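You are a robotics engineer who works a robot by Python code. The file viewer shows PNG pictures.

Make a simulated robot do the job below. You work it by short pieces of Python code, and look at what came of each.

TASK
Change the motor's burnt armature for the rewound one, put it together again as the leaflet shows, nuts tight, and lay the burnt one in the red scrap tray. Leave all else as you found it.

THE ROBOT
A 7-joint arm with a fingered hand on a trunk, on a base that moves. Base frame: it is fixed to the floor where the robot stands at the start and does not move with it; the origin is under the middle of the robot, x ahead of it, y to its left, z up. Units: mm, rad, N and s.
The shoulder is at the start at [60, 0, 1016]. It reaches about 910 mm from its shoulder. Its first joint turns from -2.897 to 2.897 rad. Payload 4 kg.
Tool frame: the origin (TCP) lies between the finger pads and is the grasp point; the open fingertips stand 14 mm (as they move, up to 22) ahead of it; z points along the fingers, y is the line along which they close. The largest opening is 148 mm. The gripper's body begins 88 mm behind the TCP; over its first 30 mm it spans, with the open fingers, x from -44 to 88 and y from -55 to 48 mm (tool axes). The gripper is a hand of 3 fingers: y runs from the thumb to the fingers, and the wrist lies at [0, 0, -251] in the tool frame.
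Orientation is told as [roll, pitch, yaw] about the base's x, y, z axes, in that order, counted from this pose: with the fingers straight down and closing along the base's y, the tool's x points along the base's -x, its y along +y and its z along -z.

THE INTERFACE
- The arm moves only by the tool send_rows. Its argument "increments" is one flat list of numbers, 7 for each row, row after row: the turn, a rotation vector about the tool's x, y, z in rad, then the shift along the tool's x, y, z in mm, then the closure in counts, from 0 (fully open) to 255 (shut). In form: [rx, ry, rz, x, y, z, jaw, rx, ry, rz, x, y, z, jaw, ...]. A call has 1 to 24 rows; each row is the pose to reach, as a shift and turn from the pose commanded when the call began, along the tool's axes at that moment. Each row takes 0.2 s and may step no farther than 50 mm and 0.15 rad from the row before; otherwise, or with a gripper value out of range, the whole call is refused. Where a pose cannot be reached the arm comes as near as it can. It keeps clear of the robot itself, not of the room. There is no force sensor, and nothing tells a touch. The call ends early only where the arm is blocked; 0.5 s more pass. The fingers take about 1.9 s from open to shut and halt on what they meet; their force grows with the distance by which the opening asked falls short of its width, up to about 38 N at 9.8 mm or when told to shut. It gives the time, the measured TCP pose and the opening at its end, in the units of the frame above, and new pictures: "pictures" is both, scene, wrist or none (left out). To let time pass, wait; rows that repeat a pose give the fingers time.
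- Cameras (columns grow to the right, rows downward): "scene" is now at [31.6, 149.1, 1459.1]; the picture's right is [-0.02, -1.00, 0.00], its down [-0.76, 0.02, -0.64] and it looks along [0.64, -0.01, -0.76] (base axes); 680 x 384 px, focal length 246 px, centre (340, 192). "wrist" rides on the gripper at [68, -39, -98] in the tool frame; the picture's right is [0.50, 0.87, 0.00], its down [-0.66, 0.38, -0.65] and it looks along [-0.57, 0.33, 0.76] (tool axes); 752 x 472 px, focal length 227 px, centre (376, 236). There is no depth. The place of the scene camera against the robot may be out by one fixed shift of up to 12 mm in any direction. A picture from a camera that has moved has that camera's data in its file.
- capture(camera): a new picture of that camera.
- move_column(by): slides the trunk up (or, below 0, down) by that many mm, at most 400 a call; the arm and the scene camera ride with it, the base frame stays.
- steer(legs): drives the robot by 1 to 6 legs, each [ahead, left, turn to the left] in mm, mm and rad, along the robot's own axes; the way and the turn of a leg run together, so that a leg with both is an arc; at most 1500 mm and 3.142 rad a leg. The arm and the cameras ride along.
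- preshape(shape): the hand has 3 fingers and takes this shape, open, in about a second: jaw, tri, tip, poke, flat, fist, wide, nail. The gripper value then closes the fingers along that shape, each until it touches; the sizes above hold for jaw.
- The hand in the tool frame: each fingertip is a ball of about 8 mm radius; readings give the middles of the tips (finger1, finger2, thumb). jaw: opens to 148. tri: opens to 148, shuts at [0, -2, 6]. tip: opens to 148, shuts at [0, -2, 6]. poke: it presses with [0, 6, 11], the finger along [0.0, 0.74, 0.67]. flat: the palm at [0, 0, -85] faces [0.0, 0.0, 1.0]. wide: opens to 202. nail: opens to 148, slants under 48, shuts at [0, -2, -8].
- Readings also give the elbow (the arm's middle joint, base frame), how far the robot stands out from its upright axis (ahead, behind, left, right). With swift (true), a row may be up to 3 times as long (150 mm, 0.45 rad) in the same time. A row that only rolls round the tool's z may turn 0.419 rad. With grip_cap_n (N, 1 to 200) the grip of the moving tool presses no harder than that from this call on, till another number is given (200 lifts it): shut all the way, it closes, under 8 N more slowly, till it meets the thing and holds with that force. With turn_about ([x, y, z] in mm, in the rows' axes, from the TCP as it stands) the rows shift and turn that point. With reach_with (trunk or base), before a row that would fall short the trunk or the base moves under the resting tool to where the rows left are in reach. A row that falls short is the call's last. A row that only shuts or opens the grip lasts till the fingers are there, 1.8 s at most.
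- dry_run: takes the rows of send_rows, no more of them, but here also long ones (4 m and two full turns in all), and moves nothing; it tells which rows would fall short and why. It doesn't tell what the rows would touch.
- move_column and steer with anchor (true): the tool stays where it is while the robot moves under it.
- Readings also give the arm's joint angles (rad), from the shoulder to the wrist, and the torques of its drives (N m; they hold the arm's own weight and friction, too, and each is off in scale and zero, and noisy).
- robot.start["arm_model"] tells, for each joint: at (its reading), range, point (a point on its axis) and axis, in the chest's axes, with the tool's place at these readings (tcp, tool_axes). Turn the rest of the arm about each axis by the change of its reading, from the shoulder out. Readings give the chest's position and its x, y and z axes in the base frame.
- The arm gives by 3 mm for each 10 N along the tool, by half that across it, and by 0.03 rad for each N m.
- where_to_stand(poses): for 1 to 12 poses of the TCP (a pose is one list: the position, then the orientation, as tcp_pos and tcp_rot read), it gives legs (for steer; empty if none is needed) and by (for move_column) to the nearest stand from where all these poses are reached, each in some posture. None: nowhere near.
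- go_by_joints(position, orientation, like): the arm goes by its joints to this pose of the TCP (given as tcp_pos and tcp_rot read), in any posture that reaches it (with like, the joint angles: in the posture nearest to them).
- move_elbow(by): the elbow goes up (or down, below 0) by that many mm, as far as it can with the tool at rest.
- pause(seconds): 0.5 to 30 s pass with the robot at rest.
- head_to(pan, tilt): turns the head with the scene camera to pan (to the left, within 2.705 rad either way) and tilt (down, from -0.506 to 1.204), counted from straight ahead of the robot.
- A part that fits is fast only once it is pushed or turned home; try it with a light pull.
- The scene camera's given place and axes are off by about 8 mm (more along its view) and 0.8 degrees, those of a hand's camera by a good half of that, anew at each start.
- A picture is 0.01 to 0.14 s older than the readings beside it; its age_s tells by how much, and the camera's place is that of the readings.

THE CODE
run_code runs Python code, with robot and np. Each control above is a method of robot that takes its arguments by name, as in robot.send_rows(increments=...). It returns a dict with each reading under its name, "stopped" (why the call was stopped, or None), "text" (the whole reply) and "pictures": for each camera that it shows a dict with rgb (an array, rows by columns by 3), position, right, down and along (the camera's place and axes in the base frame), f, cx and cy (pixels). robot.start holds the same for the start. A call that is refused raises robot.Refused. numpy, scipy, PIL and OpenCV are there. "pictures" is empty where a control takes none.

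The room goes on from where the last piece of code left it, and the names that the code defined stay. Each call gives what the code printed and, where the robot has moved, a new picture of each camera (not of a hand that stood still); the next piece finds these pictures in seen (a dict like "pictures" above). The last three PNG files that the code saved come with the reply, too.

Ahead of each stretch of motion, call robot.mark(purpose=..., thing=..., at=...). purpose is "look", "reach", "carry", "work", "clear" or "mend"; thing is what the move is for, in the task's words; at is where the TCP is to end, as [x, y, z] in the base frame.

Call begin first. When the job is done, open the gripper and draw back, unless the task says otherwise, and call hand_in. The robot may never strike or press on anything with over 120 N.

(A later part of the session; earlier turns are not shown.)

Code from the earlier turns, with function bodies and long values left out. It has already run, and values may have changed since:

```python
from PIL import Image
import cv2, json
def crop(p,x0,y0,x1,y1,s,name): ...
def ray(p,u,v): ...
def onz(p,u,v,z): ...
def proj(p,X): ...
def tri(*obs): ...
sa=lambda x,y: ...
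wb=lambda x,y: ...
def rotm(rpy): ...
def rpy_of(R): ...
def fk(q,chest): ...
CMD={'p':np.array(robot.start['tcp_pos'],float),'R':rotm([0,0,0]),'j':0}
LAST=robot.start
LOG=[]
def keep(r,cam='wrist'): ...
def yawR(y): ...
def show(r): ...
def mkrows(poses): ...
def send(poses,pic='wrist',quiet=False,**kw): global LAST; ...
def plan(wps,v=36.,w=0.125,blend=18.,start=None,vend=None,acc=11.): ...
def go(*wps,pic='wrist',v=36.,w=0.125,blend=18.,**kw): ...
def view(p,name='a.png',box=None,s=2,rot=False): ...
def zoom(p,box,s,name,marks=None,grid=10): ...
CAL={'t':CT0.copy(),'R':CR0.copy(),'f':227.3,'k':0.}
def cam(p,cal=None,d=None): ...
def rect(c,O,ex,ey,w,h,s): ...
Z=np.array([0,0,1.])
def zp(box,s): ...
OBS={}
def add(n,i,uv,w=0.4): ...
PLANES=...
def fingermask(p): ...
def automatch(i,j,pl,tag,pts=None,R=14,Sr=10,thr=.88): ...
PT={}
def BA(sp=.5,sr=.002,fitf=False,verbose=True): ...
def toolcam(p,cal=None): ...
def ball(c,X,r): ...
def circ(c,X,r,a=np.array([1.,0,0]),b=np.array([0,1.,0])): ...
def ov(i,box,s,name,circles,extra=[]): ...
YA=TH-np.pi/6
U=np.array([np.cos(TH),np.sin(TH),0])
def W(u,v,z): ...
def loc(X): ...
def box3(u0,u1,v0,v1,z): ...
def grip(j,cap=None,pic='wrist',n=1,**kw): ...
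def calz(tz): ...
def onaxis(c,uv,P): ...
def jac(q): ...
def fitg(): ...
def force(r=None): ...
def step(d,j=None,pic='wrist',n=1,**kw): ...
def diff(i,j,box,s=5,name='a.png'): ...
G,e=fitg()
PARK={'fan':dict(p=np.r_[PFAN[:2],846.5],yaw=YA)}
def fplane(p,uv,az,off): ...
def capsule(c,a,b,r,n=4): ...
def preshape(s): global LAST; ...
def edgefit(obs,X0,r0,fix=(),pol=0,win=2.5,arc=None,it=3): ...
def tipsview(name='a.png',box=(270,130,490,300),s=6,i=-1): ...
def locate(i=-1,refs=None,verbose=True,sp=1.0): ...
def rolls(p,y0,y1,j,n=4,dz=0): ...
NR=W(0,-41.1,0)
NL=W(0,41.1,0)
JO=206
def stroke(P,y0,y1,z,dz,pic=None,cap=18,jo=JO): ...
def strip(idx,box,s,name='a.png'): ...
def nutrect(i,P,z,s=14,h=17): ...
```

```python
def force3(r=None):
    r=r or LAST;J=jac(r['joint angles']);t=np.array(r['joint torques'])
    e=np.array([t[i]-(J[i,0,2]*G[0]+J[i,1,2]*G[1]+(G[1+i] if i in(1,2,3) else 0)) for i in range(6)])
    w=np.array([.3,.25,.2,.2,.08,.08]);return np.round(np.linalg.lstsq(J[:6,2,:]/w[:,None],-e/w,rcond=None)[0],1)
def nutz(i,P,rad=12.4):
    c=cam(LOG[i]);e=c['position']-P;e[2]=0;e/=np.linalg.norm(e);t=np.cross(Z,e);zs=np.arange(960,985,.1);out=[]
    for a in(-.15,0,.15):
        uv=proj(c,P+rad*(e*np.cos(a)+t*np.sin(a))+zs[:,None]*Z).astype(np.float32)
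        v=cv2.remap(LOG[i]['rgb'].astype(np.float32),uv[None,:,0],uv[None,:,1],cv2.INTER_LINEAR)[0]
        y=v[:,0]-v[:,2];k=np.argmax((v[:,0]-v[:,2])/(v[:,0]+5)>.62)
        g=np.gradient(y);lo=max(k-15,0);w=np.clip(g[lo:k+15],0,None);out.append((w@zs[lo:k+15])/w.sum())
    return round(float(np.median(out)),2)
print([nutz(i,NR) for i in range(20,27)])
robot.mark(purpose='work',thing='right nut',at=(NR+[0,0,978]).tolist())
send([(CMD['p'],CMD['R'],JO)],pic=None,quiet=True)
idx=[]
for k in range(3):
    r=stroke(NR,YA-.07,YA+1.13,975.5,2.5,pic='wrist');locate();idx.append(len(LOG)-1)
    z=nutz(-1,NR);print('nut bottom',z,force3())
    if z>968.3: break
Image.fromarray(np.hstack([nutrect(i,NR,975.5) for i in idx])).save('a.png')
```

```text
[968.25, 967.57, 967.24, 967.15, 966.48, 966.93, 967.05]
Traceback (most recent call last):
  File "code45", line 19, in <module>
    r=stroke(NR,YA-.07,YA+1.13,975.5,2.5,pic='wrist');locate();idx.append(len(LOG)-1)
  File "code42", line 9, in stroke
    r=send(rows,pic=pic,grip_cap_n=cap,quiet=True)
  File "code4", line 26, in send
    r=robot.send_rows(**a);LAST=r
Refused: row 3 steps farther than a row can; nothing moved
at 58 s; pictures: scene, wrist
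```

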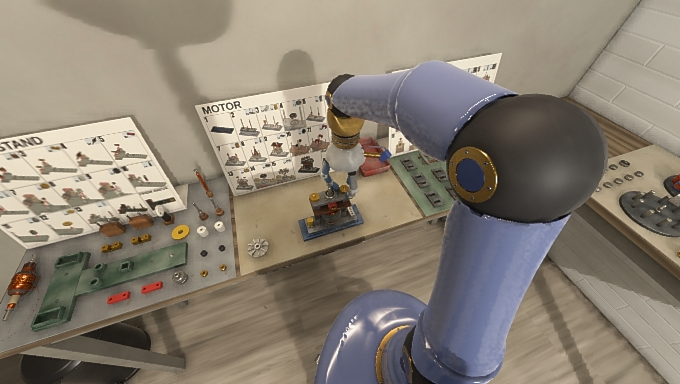

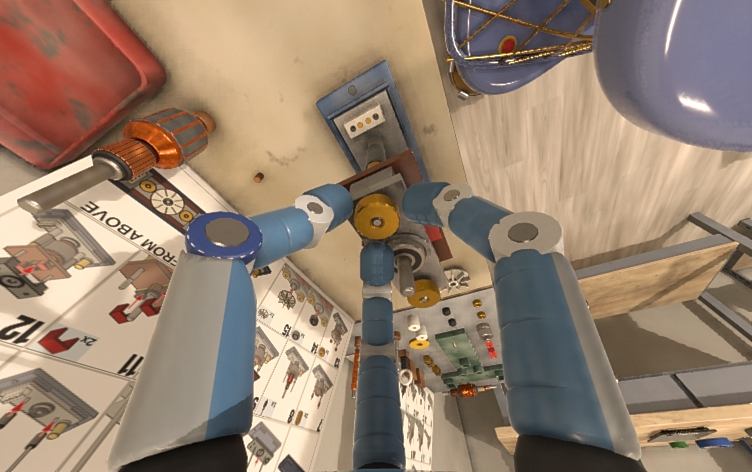

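```python
def sweep(p0,p1,y0,y1,j,first=True):
    s=np.sign(y1-y0);a=y0+s*.14;b=y1-s*.14;n=int(np.ceil(abs(b-a)/.33))
    pm=p1 if first else p0
    return [(pm,yawR(a),j)]+[(pm,yawR(a+(b-a)*(k+1)/n),j) for k in range(n)]+[(p1,yawR(y1),j)]
def stroke(P,y0,y1,z,dz,pic=None,cap=18,jo=JO):
    ycur=rpy_of(CMD['R'])[2];p=CMD['p'].copy();q=P+[0,0,z]
    rows=[(p,yawR(ycur),jo)] if CMD['j']!=jo else []
    if abs(ycur-y0)>.3: rows+=sweep(p,q,ycur,y0,jo)
    rows+=[(q,yawR(y0),255)]+sweep(q,q+[0,0,dz],y0,y1,255,first=False)
    r=send(rows,pic=pic,grip_cap_n=cap,quiet=True)
    print('t',r['clock'],'z',r['tcp_pos'][2],'cmdz',round(CMD['p'][2],1),'yaw err',round(r['tcp_rot'][2]-y1,3),'w',r['grip_width'],'tau7',r['joint torques'][6],'F',force3())
    return r
idx=[]
for k in range(3):
    r=stroke(NR,YA-.07,YA+1.13,975.5,2.5,pic='wrist');locate();idx.append(len(LOG)-1)
    z=nutz(-1,NR);print('nut bottom',z)
    if z>968.6: break
Image.fromarray(np.hstack([nutrect(i,NR,975.5) for i in idx])).save('a.png')
```

```text
pic 27
t 61.3 z 976.5 cmdz 978.0 yaw err -0.001 w 20.7 tau7 0.02 F [ 1.4  1.8 -7.3]
 pic 27 n 601 err 0.23 TCP loc [  0.05 -40.71 976.19] minus cmd [ 0.05  0.39 -1.81] rpy [-0.0017, -0.001, 0.9248]
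nut bottom 966.48
 pic 28
t 65.7 z 976.0 cmdz 978.0 yaw err 0.004 w 21.1 tau7 -0.06 F [-0.4  2.5 -6.7]
 pic 28 n 588 err 0.22 TCP loc [  0.39 -40.38 975.75] minus cmd [ 0.39  0.72 -2.25] rpy [-0.0015, 0.0017, 0.9297]
nut bottom 967.14
 pic 29
t 69.9 z 976.2 cmdz 978.0 yaw err -0.0 w 21.7 tau7 -0.01 F [-0.8  0.2 -6.4]
 pic 29 n 592 err 0.22 TCP loc [  0.38 -41.11 976.  ] minus cmd [ 0.38 -0.01 -2.  ] rpy [-0.0022, 0.0038, 0.9261]
nut bottom 967.66
at 70 s; pictures: scene, wrist, a.png
```

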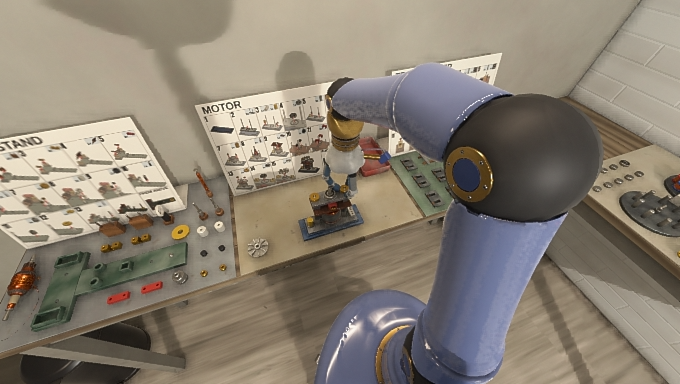

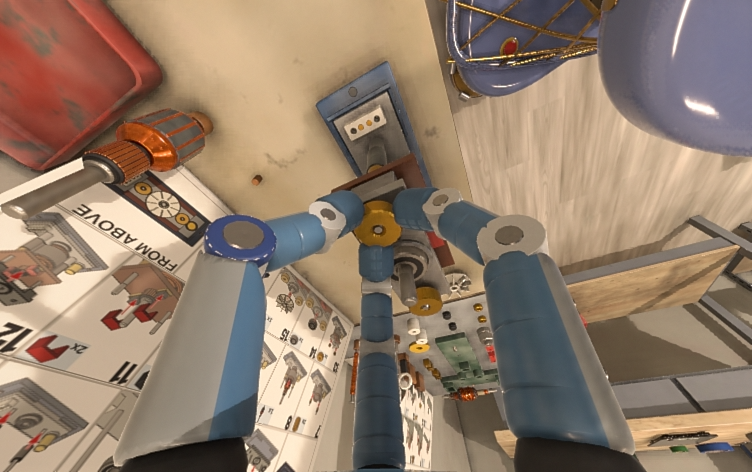

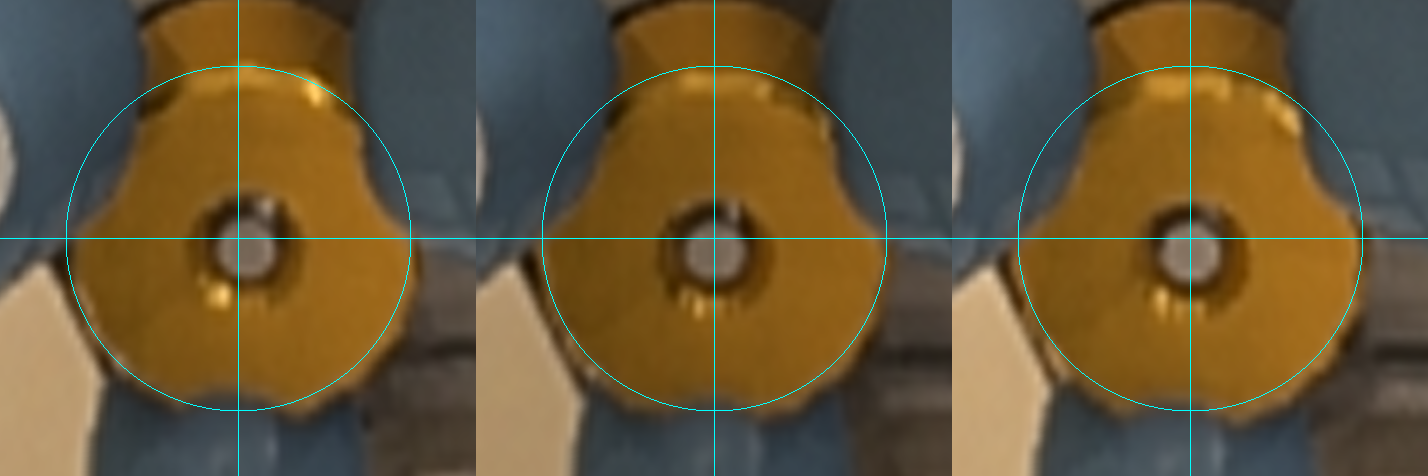

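```python
NS=6;idx=[]
for k in range(8):
    r=stroke(NR,YA-.09,YA+1.14,976,2.5,pic='wrist');T=locate(verbose=False);idx.append(len(LOG)-1);NS+=1
    z=nutz(-1,NR);print(NS,'nut bottom',z,'dz',round(T[2]-CMD['p'][2],2))
    if force3()[2]>-2.5 and z>968.5: break
Image.fromarray(np.hstack([nutrect(i,NR,975.5,s=11) for i in idx[-4:]])).save('a.png')
```

```text
pic 30
t 74.0 z 975.4 cmdz 978.5 yaw err 0.002 w 20.3 tau7 0.01 F [ 1.4 -0.2 -8.5]
7 nut bottom 967.46 dz -2.69
 pic 31
t 78.6 z 975.7 cmdz 978.5 yaw err 0.006 w 18.6 tau7 0.03 F [ 1.8 -1.3 -6.9]
8 nut bottom 967.91 dz -2.28
 pic 32
t 82.7 z 975.7 cmdz 978.5 yaw err -0.003 w 20.2 tau7 0.0 F [ 2.  -0.2 -7.1]
9 nut bottom 967.89 dz -2.28
 pic 33
t 87.1 z 975.9 cmdz 978.5 yaw err -0.0 w 19.9 tau7 -0.02 F [ 1.4 -0.1 -6.6]
10 nut bottom 968.12 dz -1.97
 pic 34
t 91.1 z 975.5 cmdz 978.5 yaw err -0.0 w 19.2 tau7 -0.01 F [-0.9  0.1 -9.2]
11 nut bottom 968.68 dz -2.33
 pic 35
t 95.2 z 977.3 cmdz 978.5 yaw err -0.0 w 21.6 tau7 -0.02 F [ 1.7 -0.1 -6.7]
12 nut bottom 968.53 dz -1.63
 pic 36
t 99.2 z 976.1 cmdz 978.5 yaw err -0.002 w 19.6 tau7 -0.02 F [-1.2  0.3 -8.6]
13 nut bottom 968.59 dz -2.29
 pic 37
t 103.6 z 975.7 cmdz 978.5 yaw err 0.002 w 20.7 tau7 -0.03 F [-0.5 -1.1 -7.6]
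14 nut bottom 968.84 dz -2.67
at 104 s; pictures: scene, wrist, a.png
```

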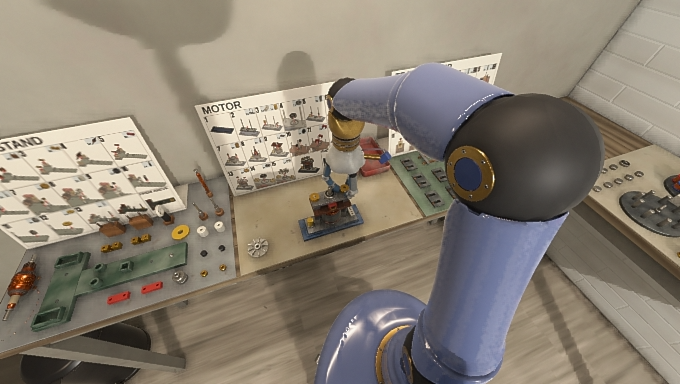

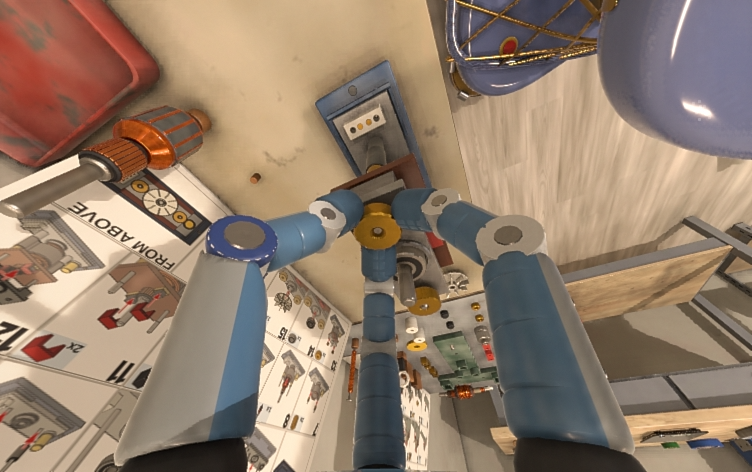

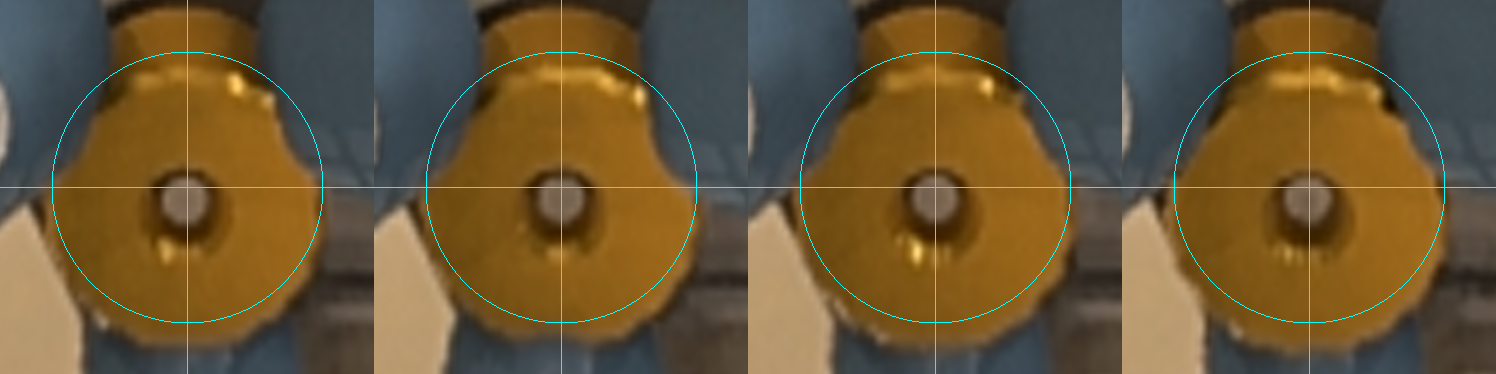

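```python
import time
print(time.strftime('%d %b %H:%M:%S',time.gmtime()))
idx=[];z=968.9
for k in range(8):
    r=stroke(NR,YA-.09,YA+1.14,z+8,2.2,pic='wrist');T=locate(verbose=False);idx.append(len(LOG)-1);NS+=1
    zn=nutz(-1,NR);print(NS,'nut bottom',zn,'dz',round(T[2]-CMD['p'][2],2))
    if force3()[2]>-2.0 and zn>z+1: break
    z+=.16
Image.fromarray(np.hstack([nutrect(i,NR,975.5,s=11) for i in idx[-4:]])).save('a.png')
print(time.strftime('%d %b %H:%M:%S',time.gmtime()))
```

```text
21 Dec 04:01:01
 pic 38
t 107.8 z 977.0 cmdz 979.1 yaw err 0.004 w 19.6 tau7 -0.09 F [ 1.5  0.3 -7.9]
15 nut bottom 968.91 dz -1.88
 pic 39
t 112.0 z 977.3 cmdz 979.3 yaw err 0.002 w 22.5 tau7 -0.03 F [-0.9  2.7 -8. ]
16 nut bottom 969.03 dz -1.81
 pic 40
t 116.2 z 977.3 cmdz 979.4 yaw err -0.002 w 21.7 tau7 -0.03 F [-0.7 -0.7 -7.2]
17 nut bottom 969.29 dz -1.93
 pic 41
t 120.7 z 977.9 cmdz 979.6 yaw err 0.003 w 22.5 tau7 -0.05 F [-1.  -0.1 -6. ]
18 nut bottom 969.28 dz -1.76
 pic 42
t 124.6 z 978.0 cmdz 979.7 yaw err 0.006 w 22.9 tau7 0.02 F [-1.6  2.4 -6.2]
19 nut bottom 969.62 dz -1.9
 pic 43
t 128.5 z 977.9 cmdz 979.9 yaw err 0.006 w 22.6 tau7 0.01 F [-0.7  0.4 -5.9]
20 nut bottom 969.79 dz -1.77
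 pic 44
t 133.0 z 978.4 cmdz 980.1 yaw err -0.003 w 20.4 tau7 0.0 F [ 2.1 -0.  -7.4]
21 nut bottom 969.94 dz -1.44
 pic 45
t 137.1 z 981.3 cmdz 980.2 yaw err 0.006 w 21.6 tau7 0.02 F [-0.8  2.5  0.1]
22 nut bottom 971.27 dz 0.71
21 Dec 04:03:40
at 137 s; pictures: scene, wrist, a.png
```

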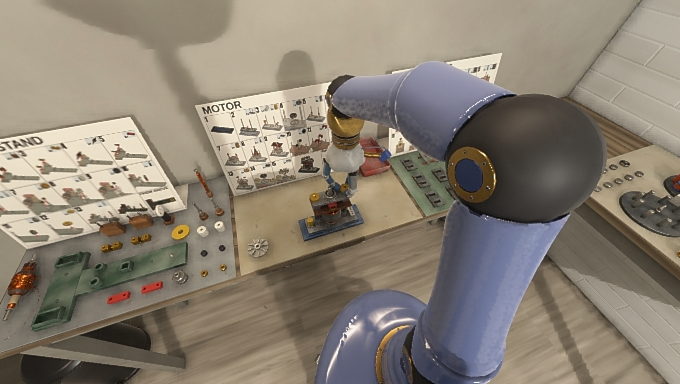

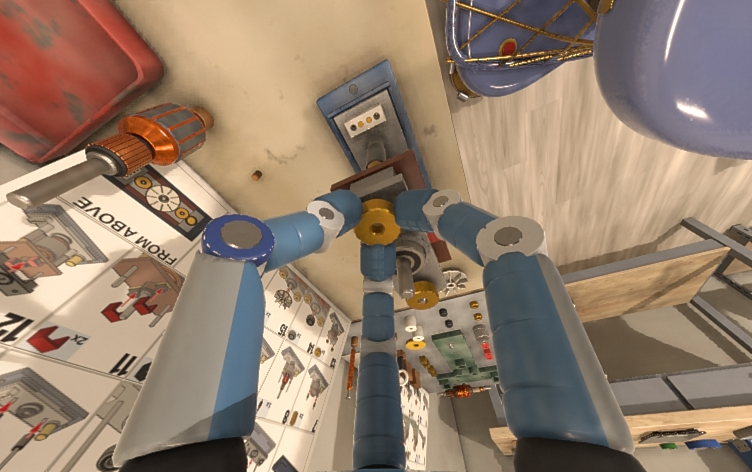

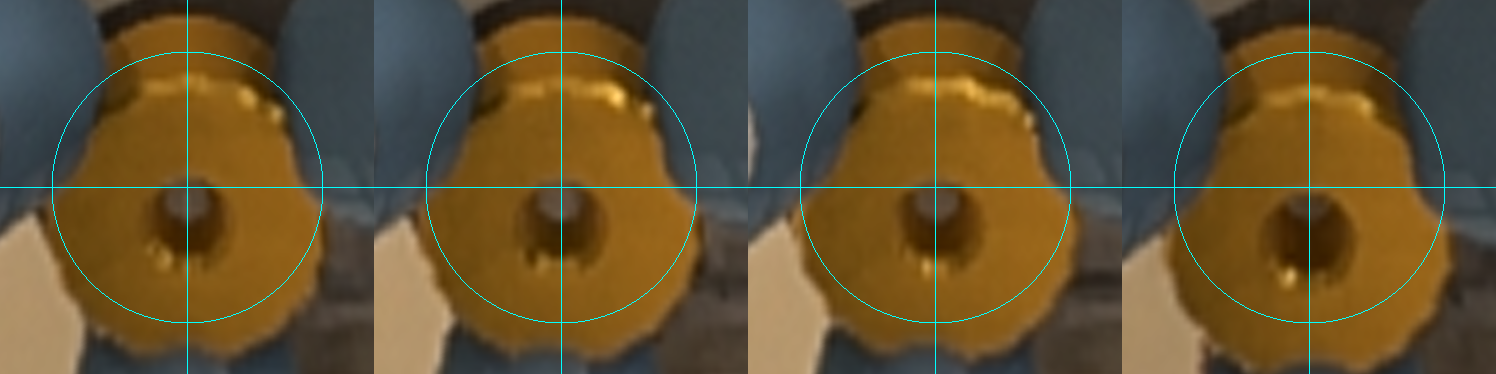

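```python
ZM=827.5
PR=W(-25,-145,0);YR=YA+1.14
robot.mark(purpose='carry',thing='right nut',at=(PR+[0,0,843]).tolist())
r=go((NR+[0,0,999],YR,255),v=7);print(force3());locate();print(nutz(-1,NR))
strip([45,-1],(330,180,430,270),7)
```

```text
t 138.2 pos [442.2, 136.5, 999.6] rot [0.0, 0.002, 0.935] w 21.6 stop None 
 cmd [442.04 136.48 999.  ] [0.0, 0.0, 0.935] 255.0 tips [[15.9, 8.5, 4.1], [-13.3, 8.2, 5.4], [0.4, -17.9, 4.6]] 
 q [-0.07, 0.178, 0.307, 1.792, -0.058, 1.182, -2.11] tau [-0.09, -9.51, 0.52, -6.95, -0.05, 0.1, 0.03]
 pic 46
[ 0.1  0.1 -0.8]
 pic 46 n 633 err 0.24 TCP loc [  -0.45  -41.07 1000.19] minus cmd [-0.45  0.03  1.19] rpy [0.0007, 0.0009, 0.9342]
code45:12: RuntimeWarning: invalid value encountered in scalar divide
  g=np.gradient(y);lo=max(k-15,0);w=np.clip(g[lo:k+15],0,None);out.append((w@zs[lo:k+15])/w.sum())
nan
at 138 s; pictures: scene, wrist, a.png
```

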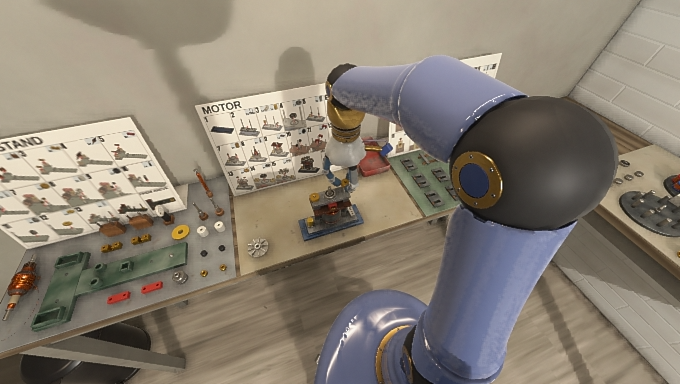

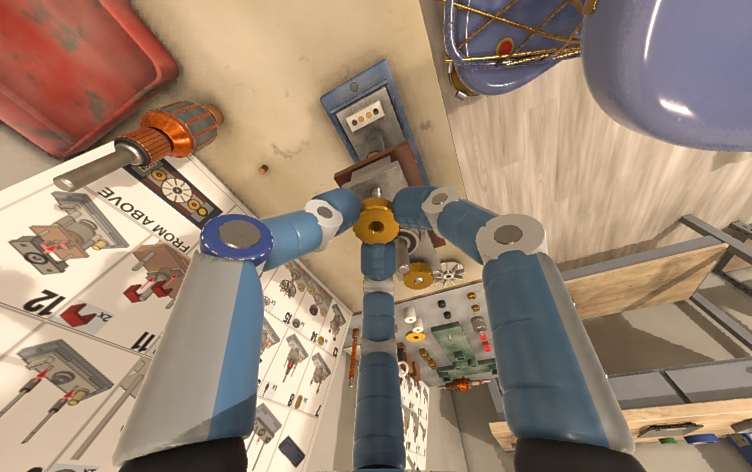

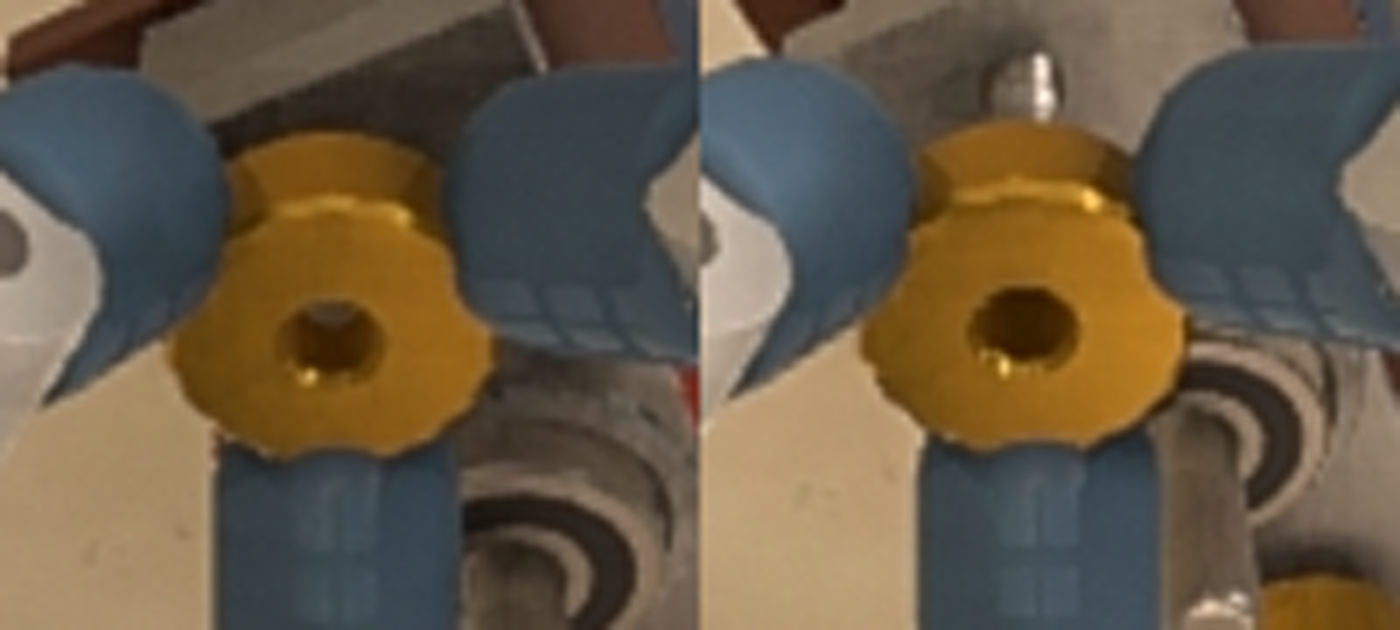

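```python
r=go((W(-15,-125,1004),YR,255),(PR+[0,0,870],YR,255),(PR+[0,0,842.5],YR,255,6),blend=45);print(force3());locate()
strip([46,-1],(310,150,450,280),6)
```

```text
t 141.5 pos [451.2, 29.7, 843.2] rot [0.002, 0.003, 0.935] w 22.0 stop None 
 cmd [450.88  29.98 842.5 ] [0.0, 0.0, 0.935] 255.0 tips [[14.6, 7.6, 5.1], [-14.1, 7.4, 5.2], [0.4, -17.9, 4.6]] 
 q [0.052, 0.372, 0.15, 2.068, -0.086, 0.71, -2.354] tau [0.48, -10.9, 0.34, -4.77, -0.05, -0.07, -0.07]
 pic 47
[-0.2  0.3  0.5]
 pic 47 n 262 err 0.46 TCP loc [ -25.57 -144.96  843.41] minus cmd [-0.57  0.04  0.91] rpy [0.0004, 0.0025, 0.935]
at 141 s; pictures: scene, wrist, a.png
```

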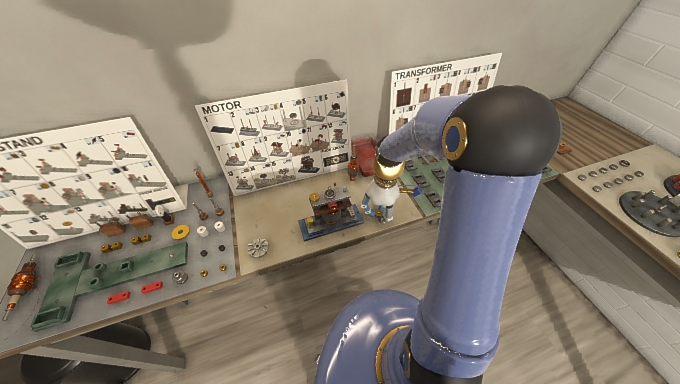

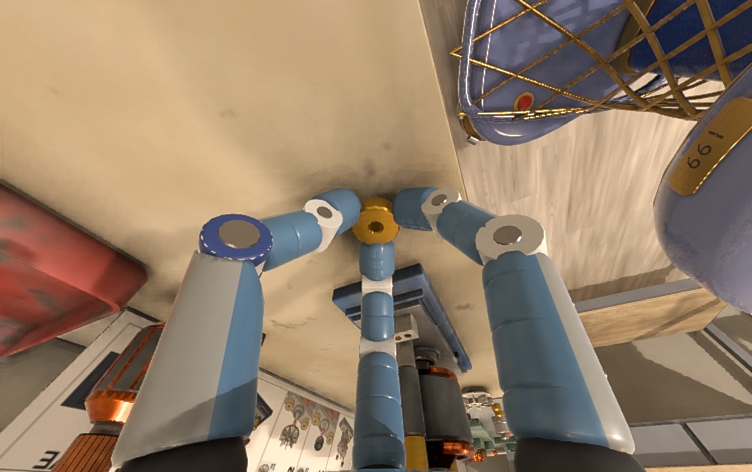

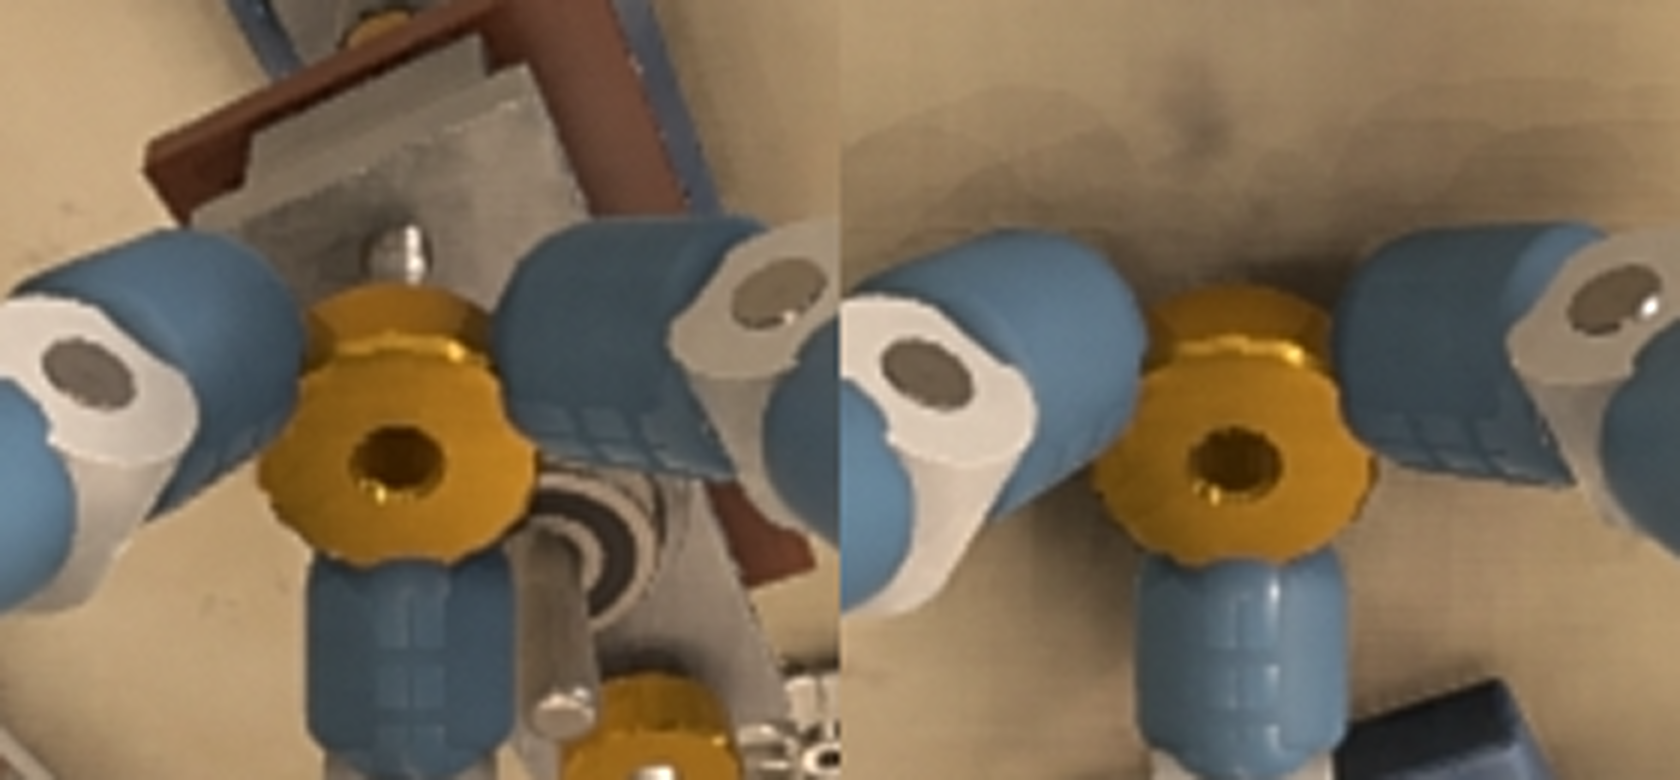

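```python
CMD['p']=CMD['p']-0.45*U+[0,0,0.9]
r=send([(PR+[0,0,842.3],CMD['R'],255)],pic=None);print(force3())
PARK['nutR']=dict(p=PR+[0,0,842.6],yaw=YR)
robot.mark(purpose='clear',thing='right nut',at=(PR+[0,0,875]).tolist())
r=grip(200,pic=None,quiet=True)
r=go((PR+[0,0,872],YR,200),v=18,quiet=True);locate();PARK['nutR']['img']=len(LOG)-1
robot.mark(purpose='reach',thing='left nut',at=(NL+[0,0,996]).tolist())
YL0=YA-1.137
r=go((W(-20,-135,1000),YR-.6,200),(W(-8,-50,1035),YR-1.3,200),(NL+[0,0,1030],YL0,204),(NL+[0,0,996],YL0,204,14),blend=40,w=.145);locate()
strip([-2,-1],(300,130,460,280),5)
```

```text
t 142.2 pos [451.4, 29.7, 842.1] rot [0.002, 0.003, 0.935] w 21.7 stop None 
 cmd [450.88  29.98 842.3 ] [0.0, 0.0, 0.935] 255 tips [[14.6, 7.6, 5.1], [-14.1, 7.4, 5.2], [0.4, -17.9, 4.6]] 
 q [0.052, 0.375, 0.15, 2.065, -0.086, 0.709, -2.354] tau [-0.04, -11.69, 0.57, -4.81, -0.05, 0.0, 0.02]
[ 0.2 -0.1 -1.2]
 pic 48
 pic 48 n 392 err 0.36 TCP loc [ -25.16 -144.59  872.17] minus cmd [-0.16  0.41  0.17] rpy [0.0002, 0.0012, 0.9346]
t 149.0 pos [417.6, 215.1, 995.2] rot [-0.001, 0.002, -1.342] w 30.0 stop None 
 cmd [416.26 214.53 996.  ] [0.0, 0.0, -1.342] 204.0 tips [[19.1, 12.1, 5.8], [-19.9, 11.0, 6.2], [-0.1, -22.8, 6.5]] 
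 q [-0.393, 0.208, 0.171, 1.763, -0.037, 1.175, 0.346] tau [-0.01, -10.41, 0.41, -6.26, 0.04, -0.02, -0.04]
 pic 49
 pic 49 n 424 err 0.5 TCP loc [  0.41  40.24 995.34] minus cmd [ 0.41 -0.86 -0.66] rpy [-0.0006, 0.0023, -1.3421]
at 149 s; pictures: scene, wrist, a.png
```

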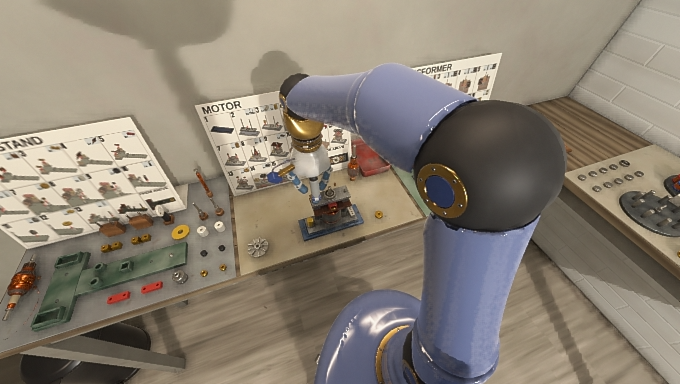

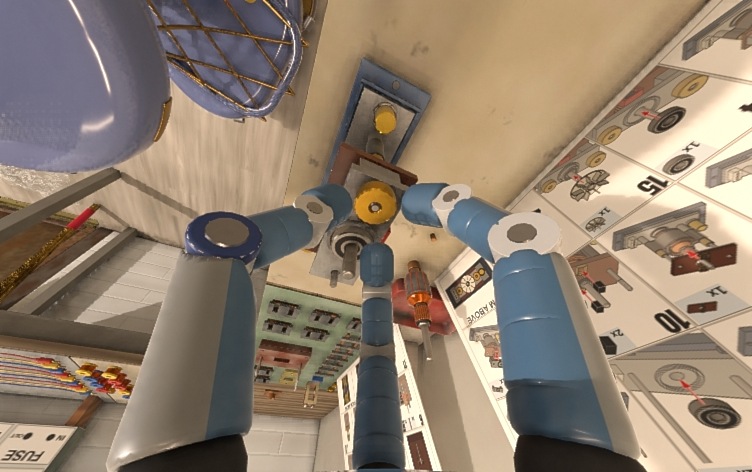

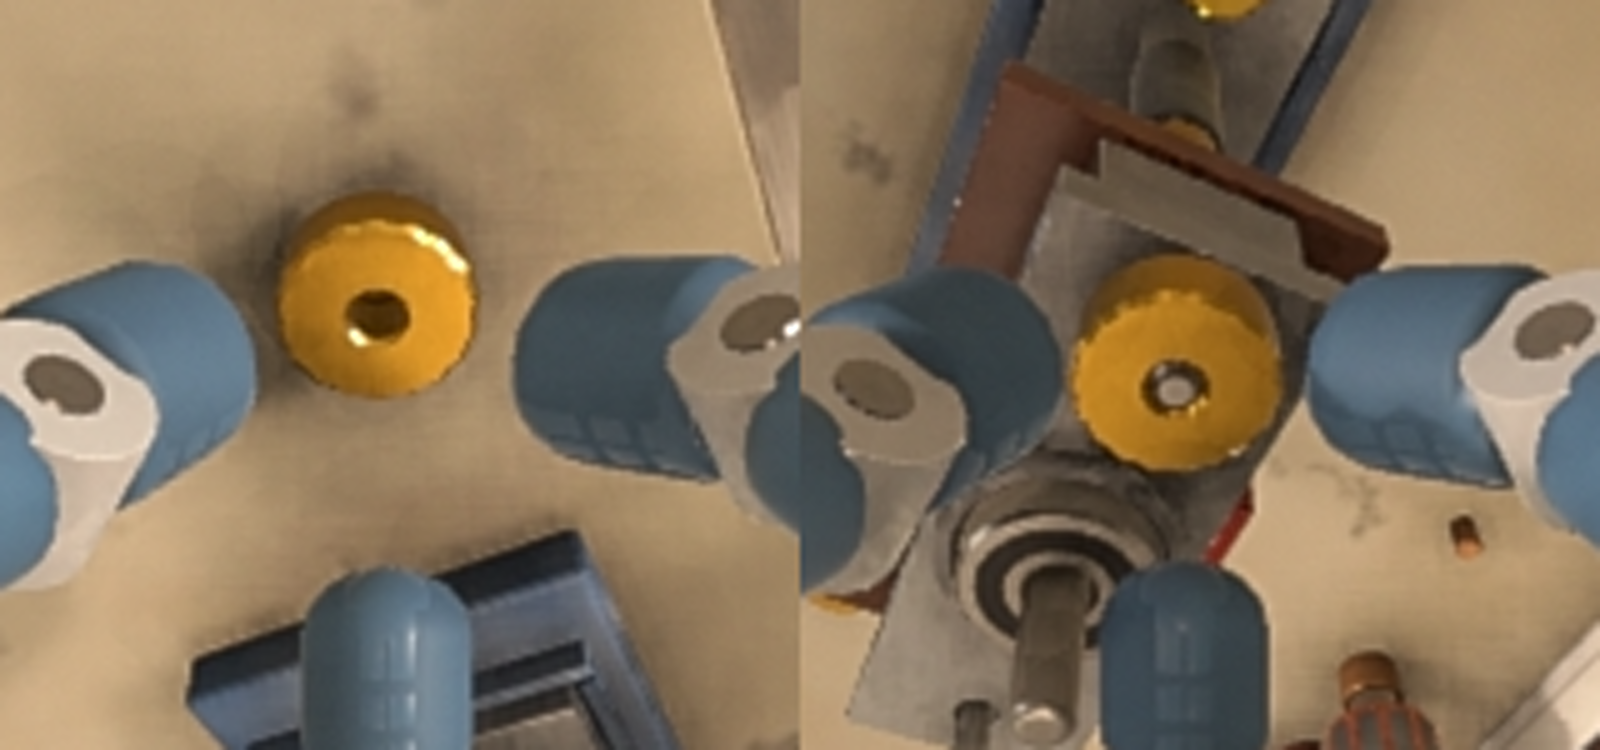

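```python
for pl in PLANES:
    for i,j in[(14,49),(6,49),(2,49),(20,49),(23,46),(46,48),(20,48)]: print(pl,i,j,automatch(i,j,pl,'',thr=.85),end='; ')
add('nutL',49,(300+(1175-800)/5-.5,130+388/5-.5));add('peg',49,(300+(1468-800)/5-.5,130+547/5-.5),.6)
add('nutR',20,zp((270,130),6)(651,456));
OBS['nutR'].pop(0,None)
BA(sp=.7,verbose=False);print(CAL['t'],[ (n,loc(PT[n])) for n in('shaft','nutL','nutR','t1','t4','peg','new','brFL','brFR')])
for i in(20,23,46,48,49): print(i,loc(LOG[i]['tp']+LOG[i]['d'][:3])-loc(LOG[i]['cp']),LOG[i]['d'][3:]*1000)
locate(49);locate(48)
Image.fromarray(np.hstack([nutrect(49,NL,975.5),nutrect(48,PR,842)])).save('a.png')
```

```text
leaf 14 49 44; leaf 6 49 28; leaf 2 49 19; leaf 20 49 19; leaf 23 46 87; leaf 46 48 47; leaf 20 48 28; mat 14 49 8; mat 6 49 15; mat 2 49 6; mat 20 49 4; mat 23 46 61; mat 46 48 3; mat 20 48 1; [ 64.46 -38.4  -92.01] [('shaft', array([  0.33,  -0.27, 995.06])), ('nutL', array([ -0.38,  40.93, 976.09])), ('nutR', array([  0.28, -40.99, 976.43])), ('t1', array([-10.23, -63.96, 860.78])), ('t4', array([ 11.76, -63.89, 860.9 ])), ('peg', array([140.67, -59.18, 835.89])), ('new', array([ 148.09, -127.36,  978.  ])), ('brFL', array([-19.25,  51.62, 960.78])), ('brFR', array([-18.77, -51.92, 961.44]))]
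20 [ 0.65 -0.1  -0.55] [ 0.59 -0.07  0.3 ]
23 [ 0.44 -0.76 -0.37] [ 0.22  2.13 -3.14]
46 [-0.41 -0.51  1.11] [ 0.57 -0.38 -0.54]
48 [ 0.09 -0.06 -0.08] [-0.2  -0.67  0.56]
49 [ 0.93  0.01 -0.41] [-1.04  0.27 -0.76]
 pic 49 n 522 err 0.38 TCP loc [  0.74  40.6  995.35] minus cmd [ 0.74 -0.5  -0.65] rpy [-0.0004, 0.002, -1.342]
 pic 48 n 540 err 0.31 TCP loc [ -24.96 -144.93  871.9 ] minus cmd [ 0.04  0.07 -0.1 ] rpy [-0.0002, 0.0011, 0.9345]
at 149 s; pictures: a.png
```

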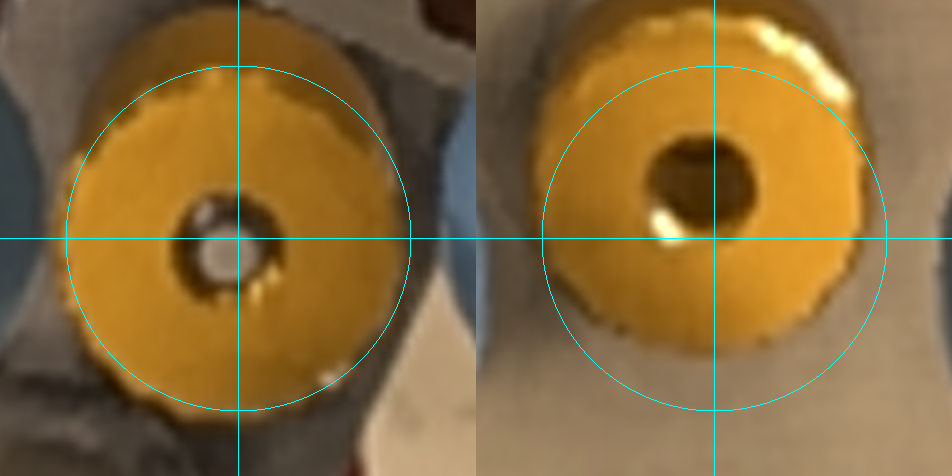

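```python
def bx(u0,u1,v0,v1,z): return np.array([W(u0,v0,z),W(u1,v0,z),W(u1,v1,z),W(u0,v1,z),W(u0,v0,z)])
cs=[(NR+[0,0,961],3.2)]
ov(46,(325,135,445,230),10,'a.png',cs,[bx(-19,19,-52,52,961)])
ov(49,(295,130,430,295),7,'b.png',cs+[(NR+[0,0,976],2.3),(NL+[0,0,966.5],12.4)],[bx(-19,19,-52,52,961)])
ov(0,(460,280,560,345),12,'c.png',[(NR+[0,0,966.5],12.4),(NR+[0,0,961],12.4)],[bx(-19,19,-52,52,961)])
```

```text
at 149 s; pictures: a.png, b.png, c.png
```

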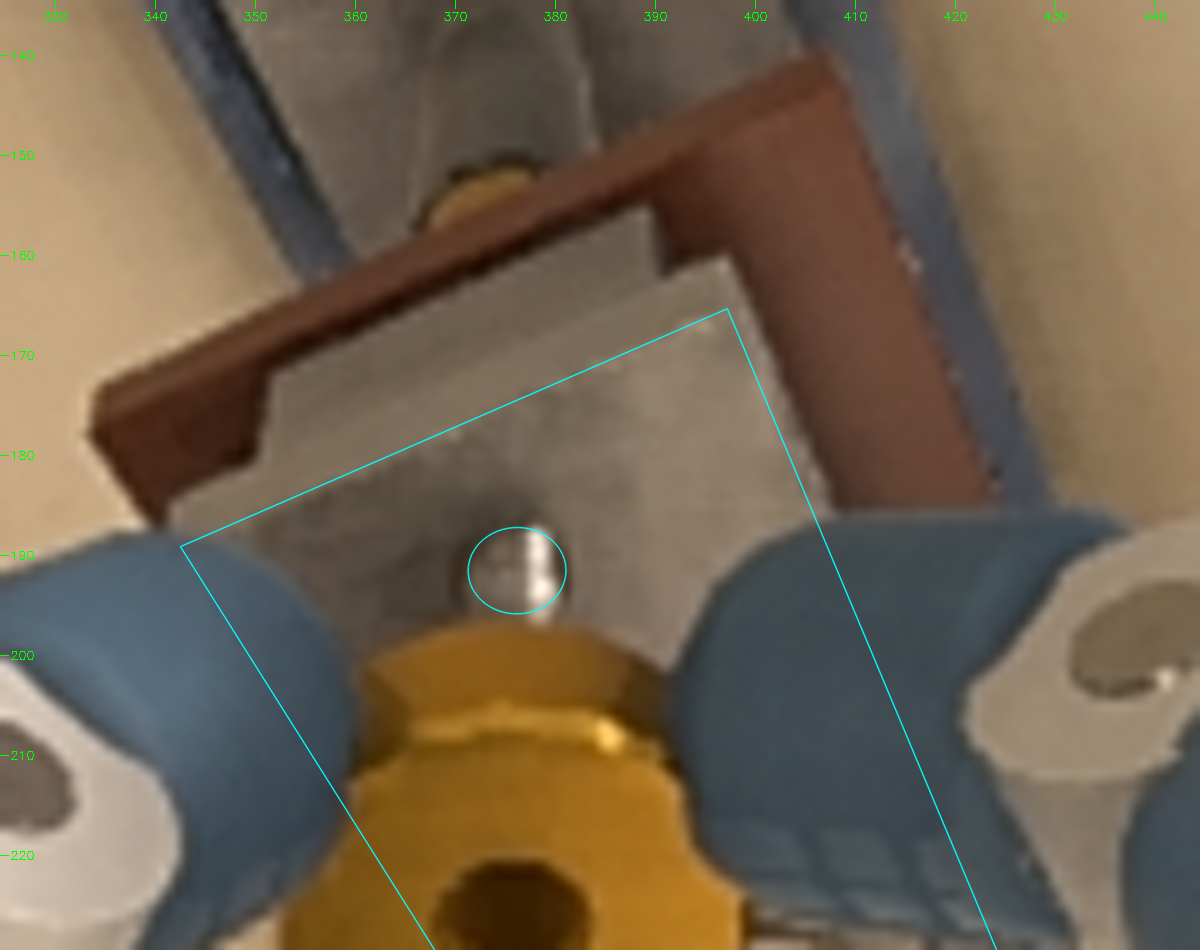

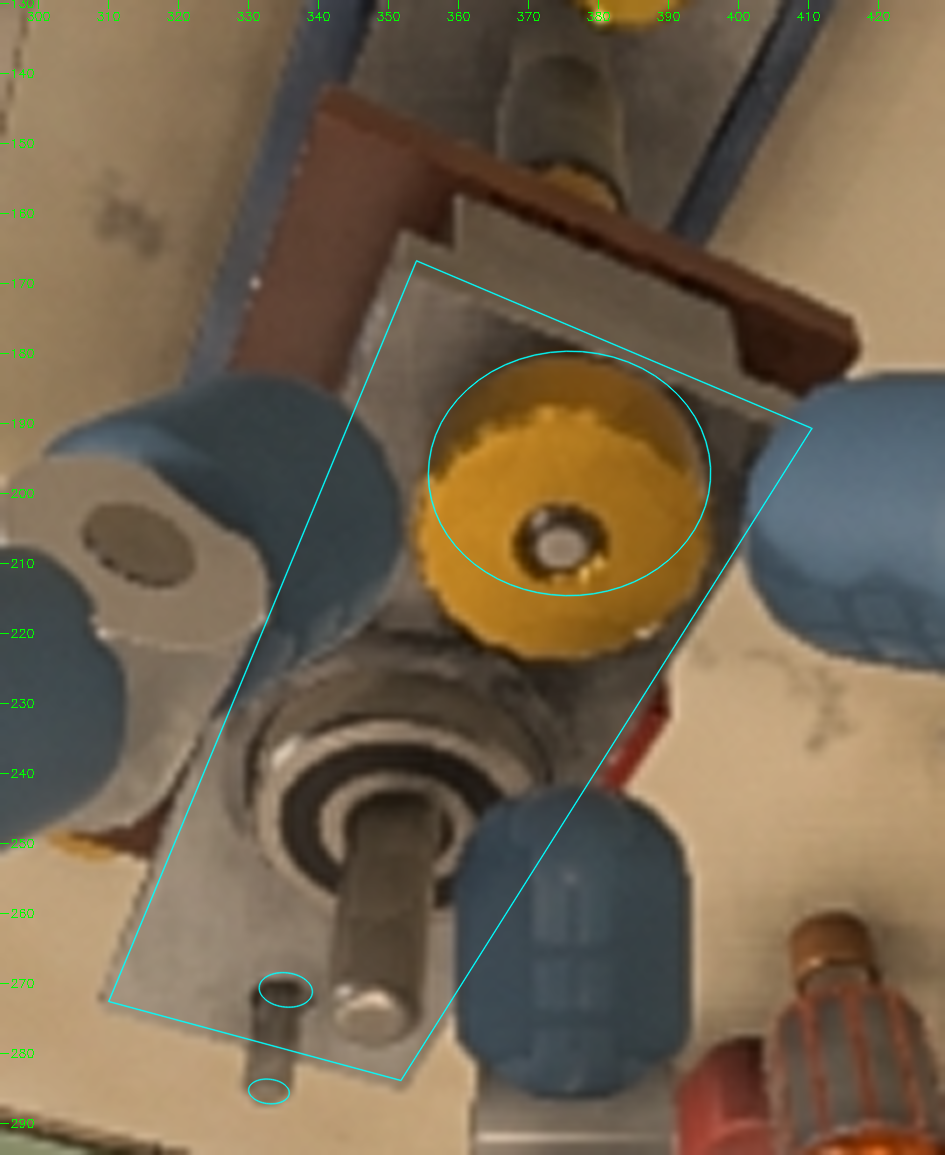

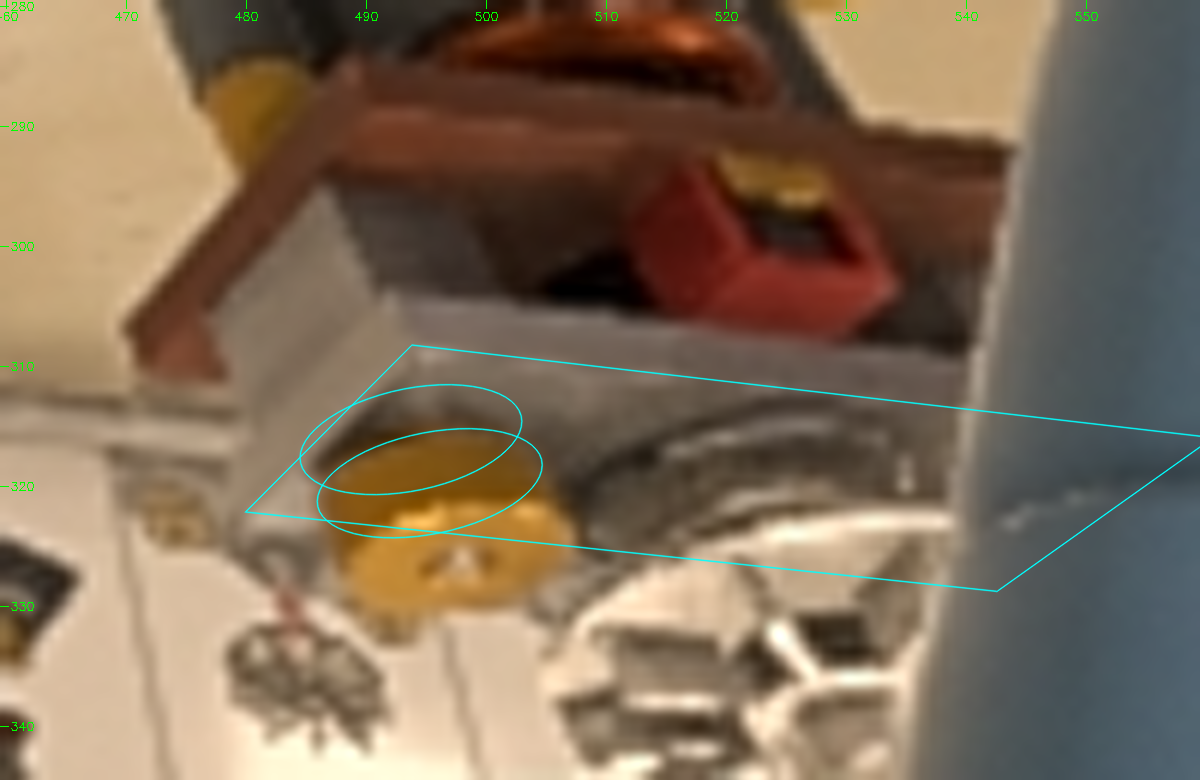

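```python
NL=W(-0.4,41.0,0);NR=W(0.3,-41.0,0)
CMD['p']=CMD['p']+0.5*U-[0,0,0.4]
robot.mark(purpose='reach',thing='left nut',at=(NL+[0,0,975.5]).tolist())
r=go((NL+[0,0,975.5],YL0,JO),v=9,pic=None,quiet=True);print(force3())
robot.mark(purpose='work',thing='left nut',at=(NL+[0,0,979]).tolist())
idx=[];NSL=0;z=966.8
for k in range(3):
    r=stroke(NL,YL0,YA+.09,z+8.7,0.2,pic='wrist');T=locate();idx.append(len(LOG)-1);NSL+=1;z+=.16
    print(NSL,nutz(-1,NL))
Image.fromarray(np.hstack([nutrect(i,NL,975.5,s=11) for i in idx[-4:]])).save('a.png')
```

```text
[ 0.1 -0.   0.9]
 pic 50
t 153.1 z 976.0 cmdz 975.7 yaw err -0.002 w 20.9 tau7 -0.02 F [ 1.8 -2.7 -3. ]
 pic 50 n 993 err 0.19 TCP loc [ -0.28  40.07 975.55] minus cmd [ 0.12 -0.93 -0.15] rpy [-0.0027, 0.0014, -0.1169]
1 968.01
 pic 51
t 157.6 z 976.1 cmdz 975.9 yaw err -0.0 w 19.1 tau7 -0.03 F [-0.3 -1.4 -3. ]
 pic 51 n 983 err 0.19 TCP loc [ -0.37  40.03 975.71] minus cmd [ 0.03 -0.97 -0.15] rpy [-0.0034, 0.0005, -0.116]
2 968.13
 pic 52
t 162.3 z 977.3 cmdz 976.0 yaw err 0.002 w 20.7 tau7 -0.02 F [ 0.5 -0.3 -1.3]
 pic 52 n 1009 err 0.19 TCP loc [  0.03  39.75 976.82] minus cmd [ 0.43 -1.25  0.8 ] rpy [0.0013, -0.0017, -0.1154]
3 968.23
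at 162 s; pictures: scene, wrist, a.png
```

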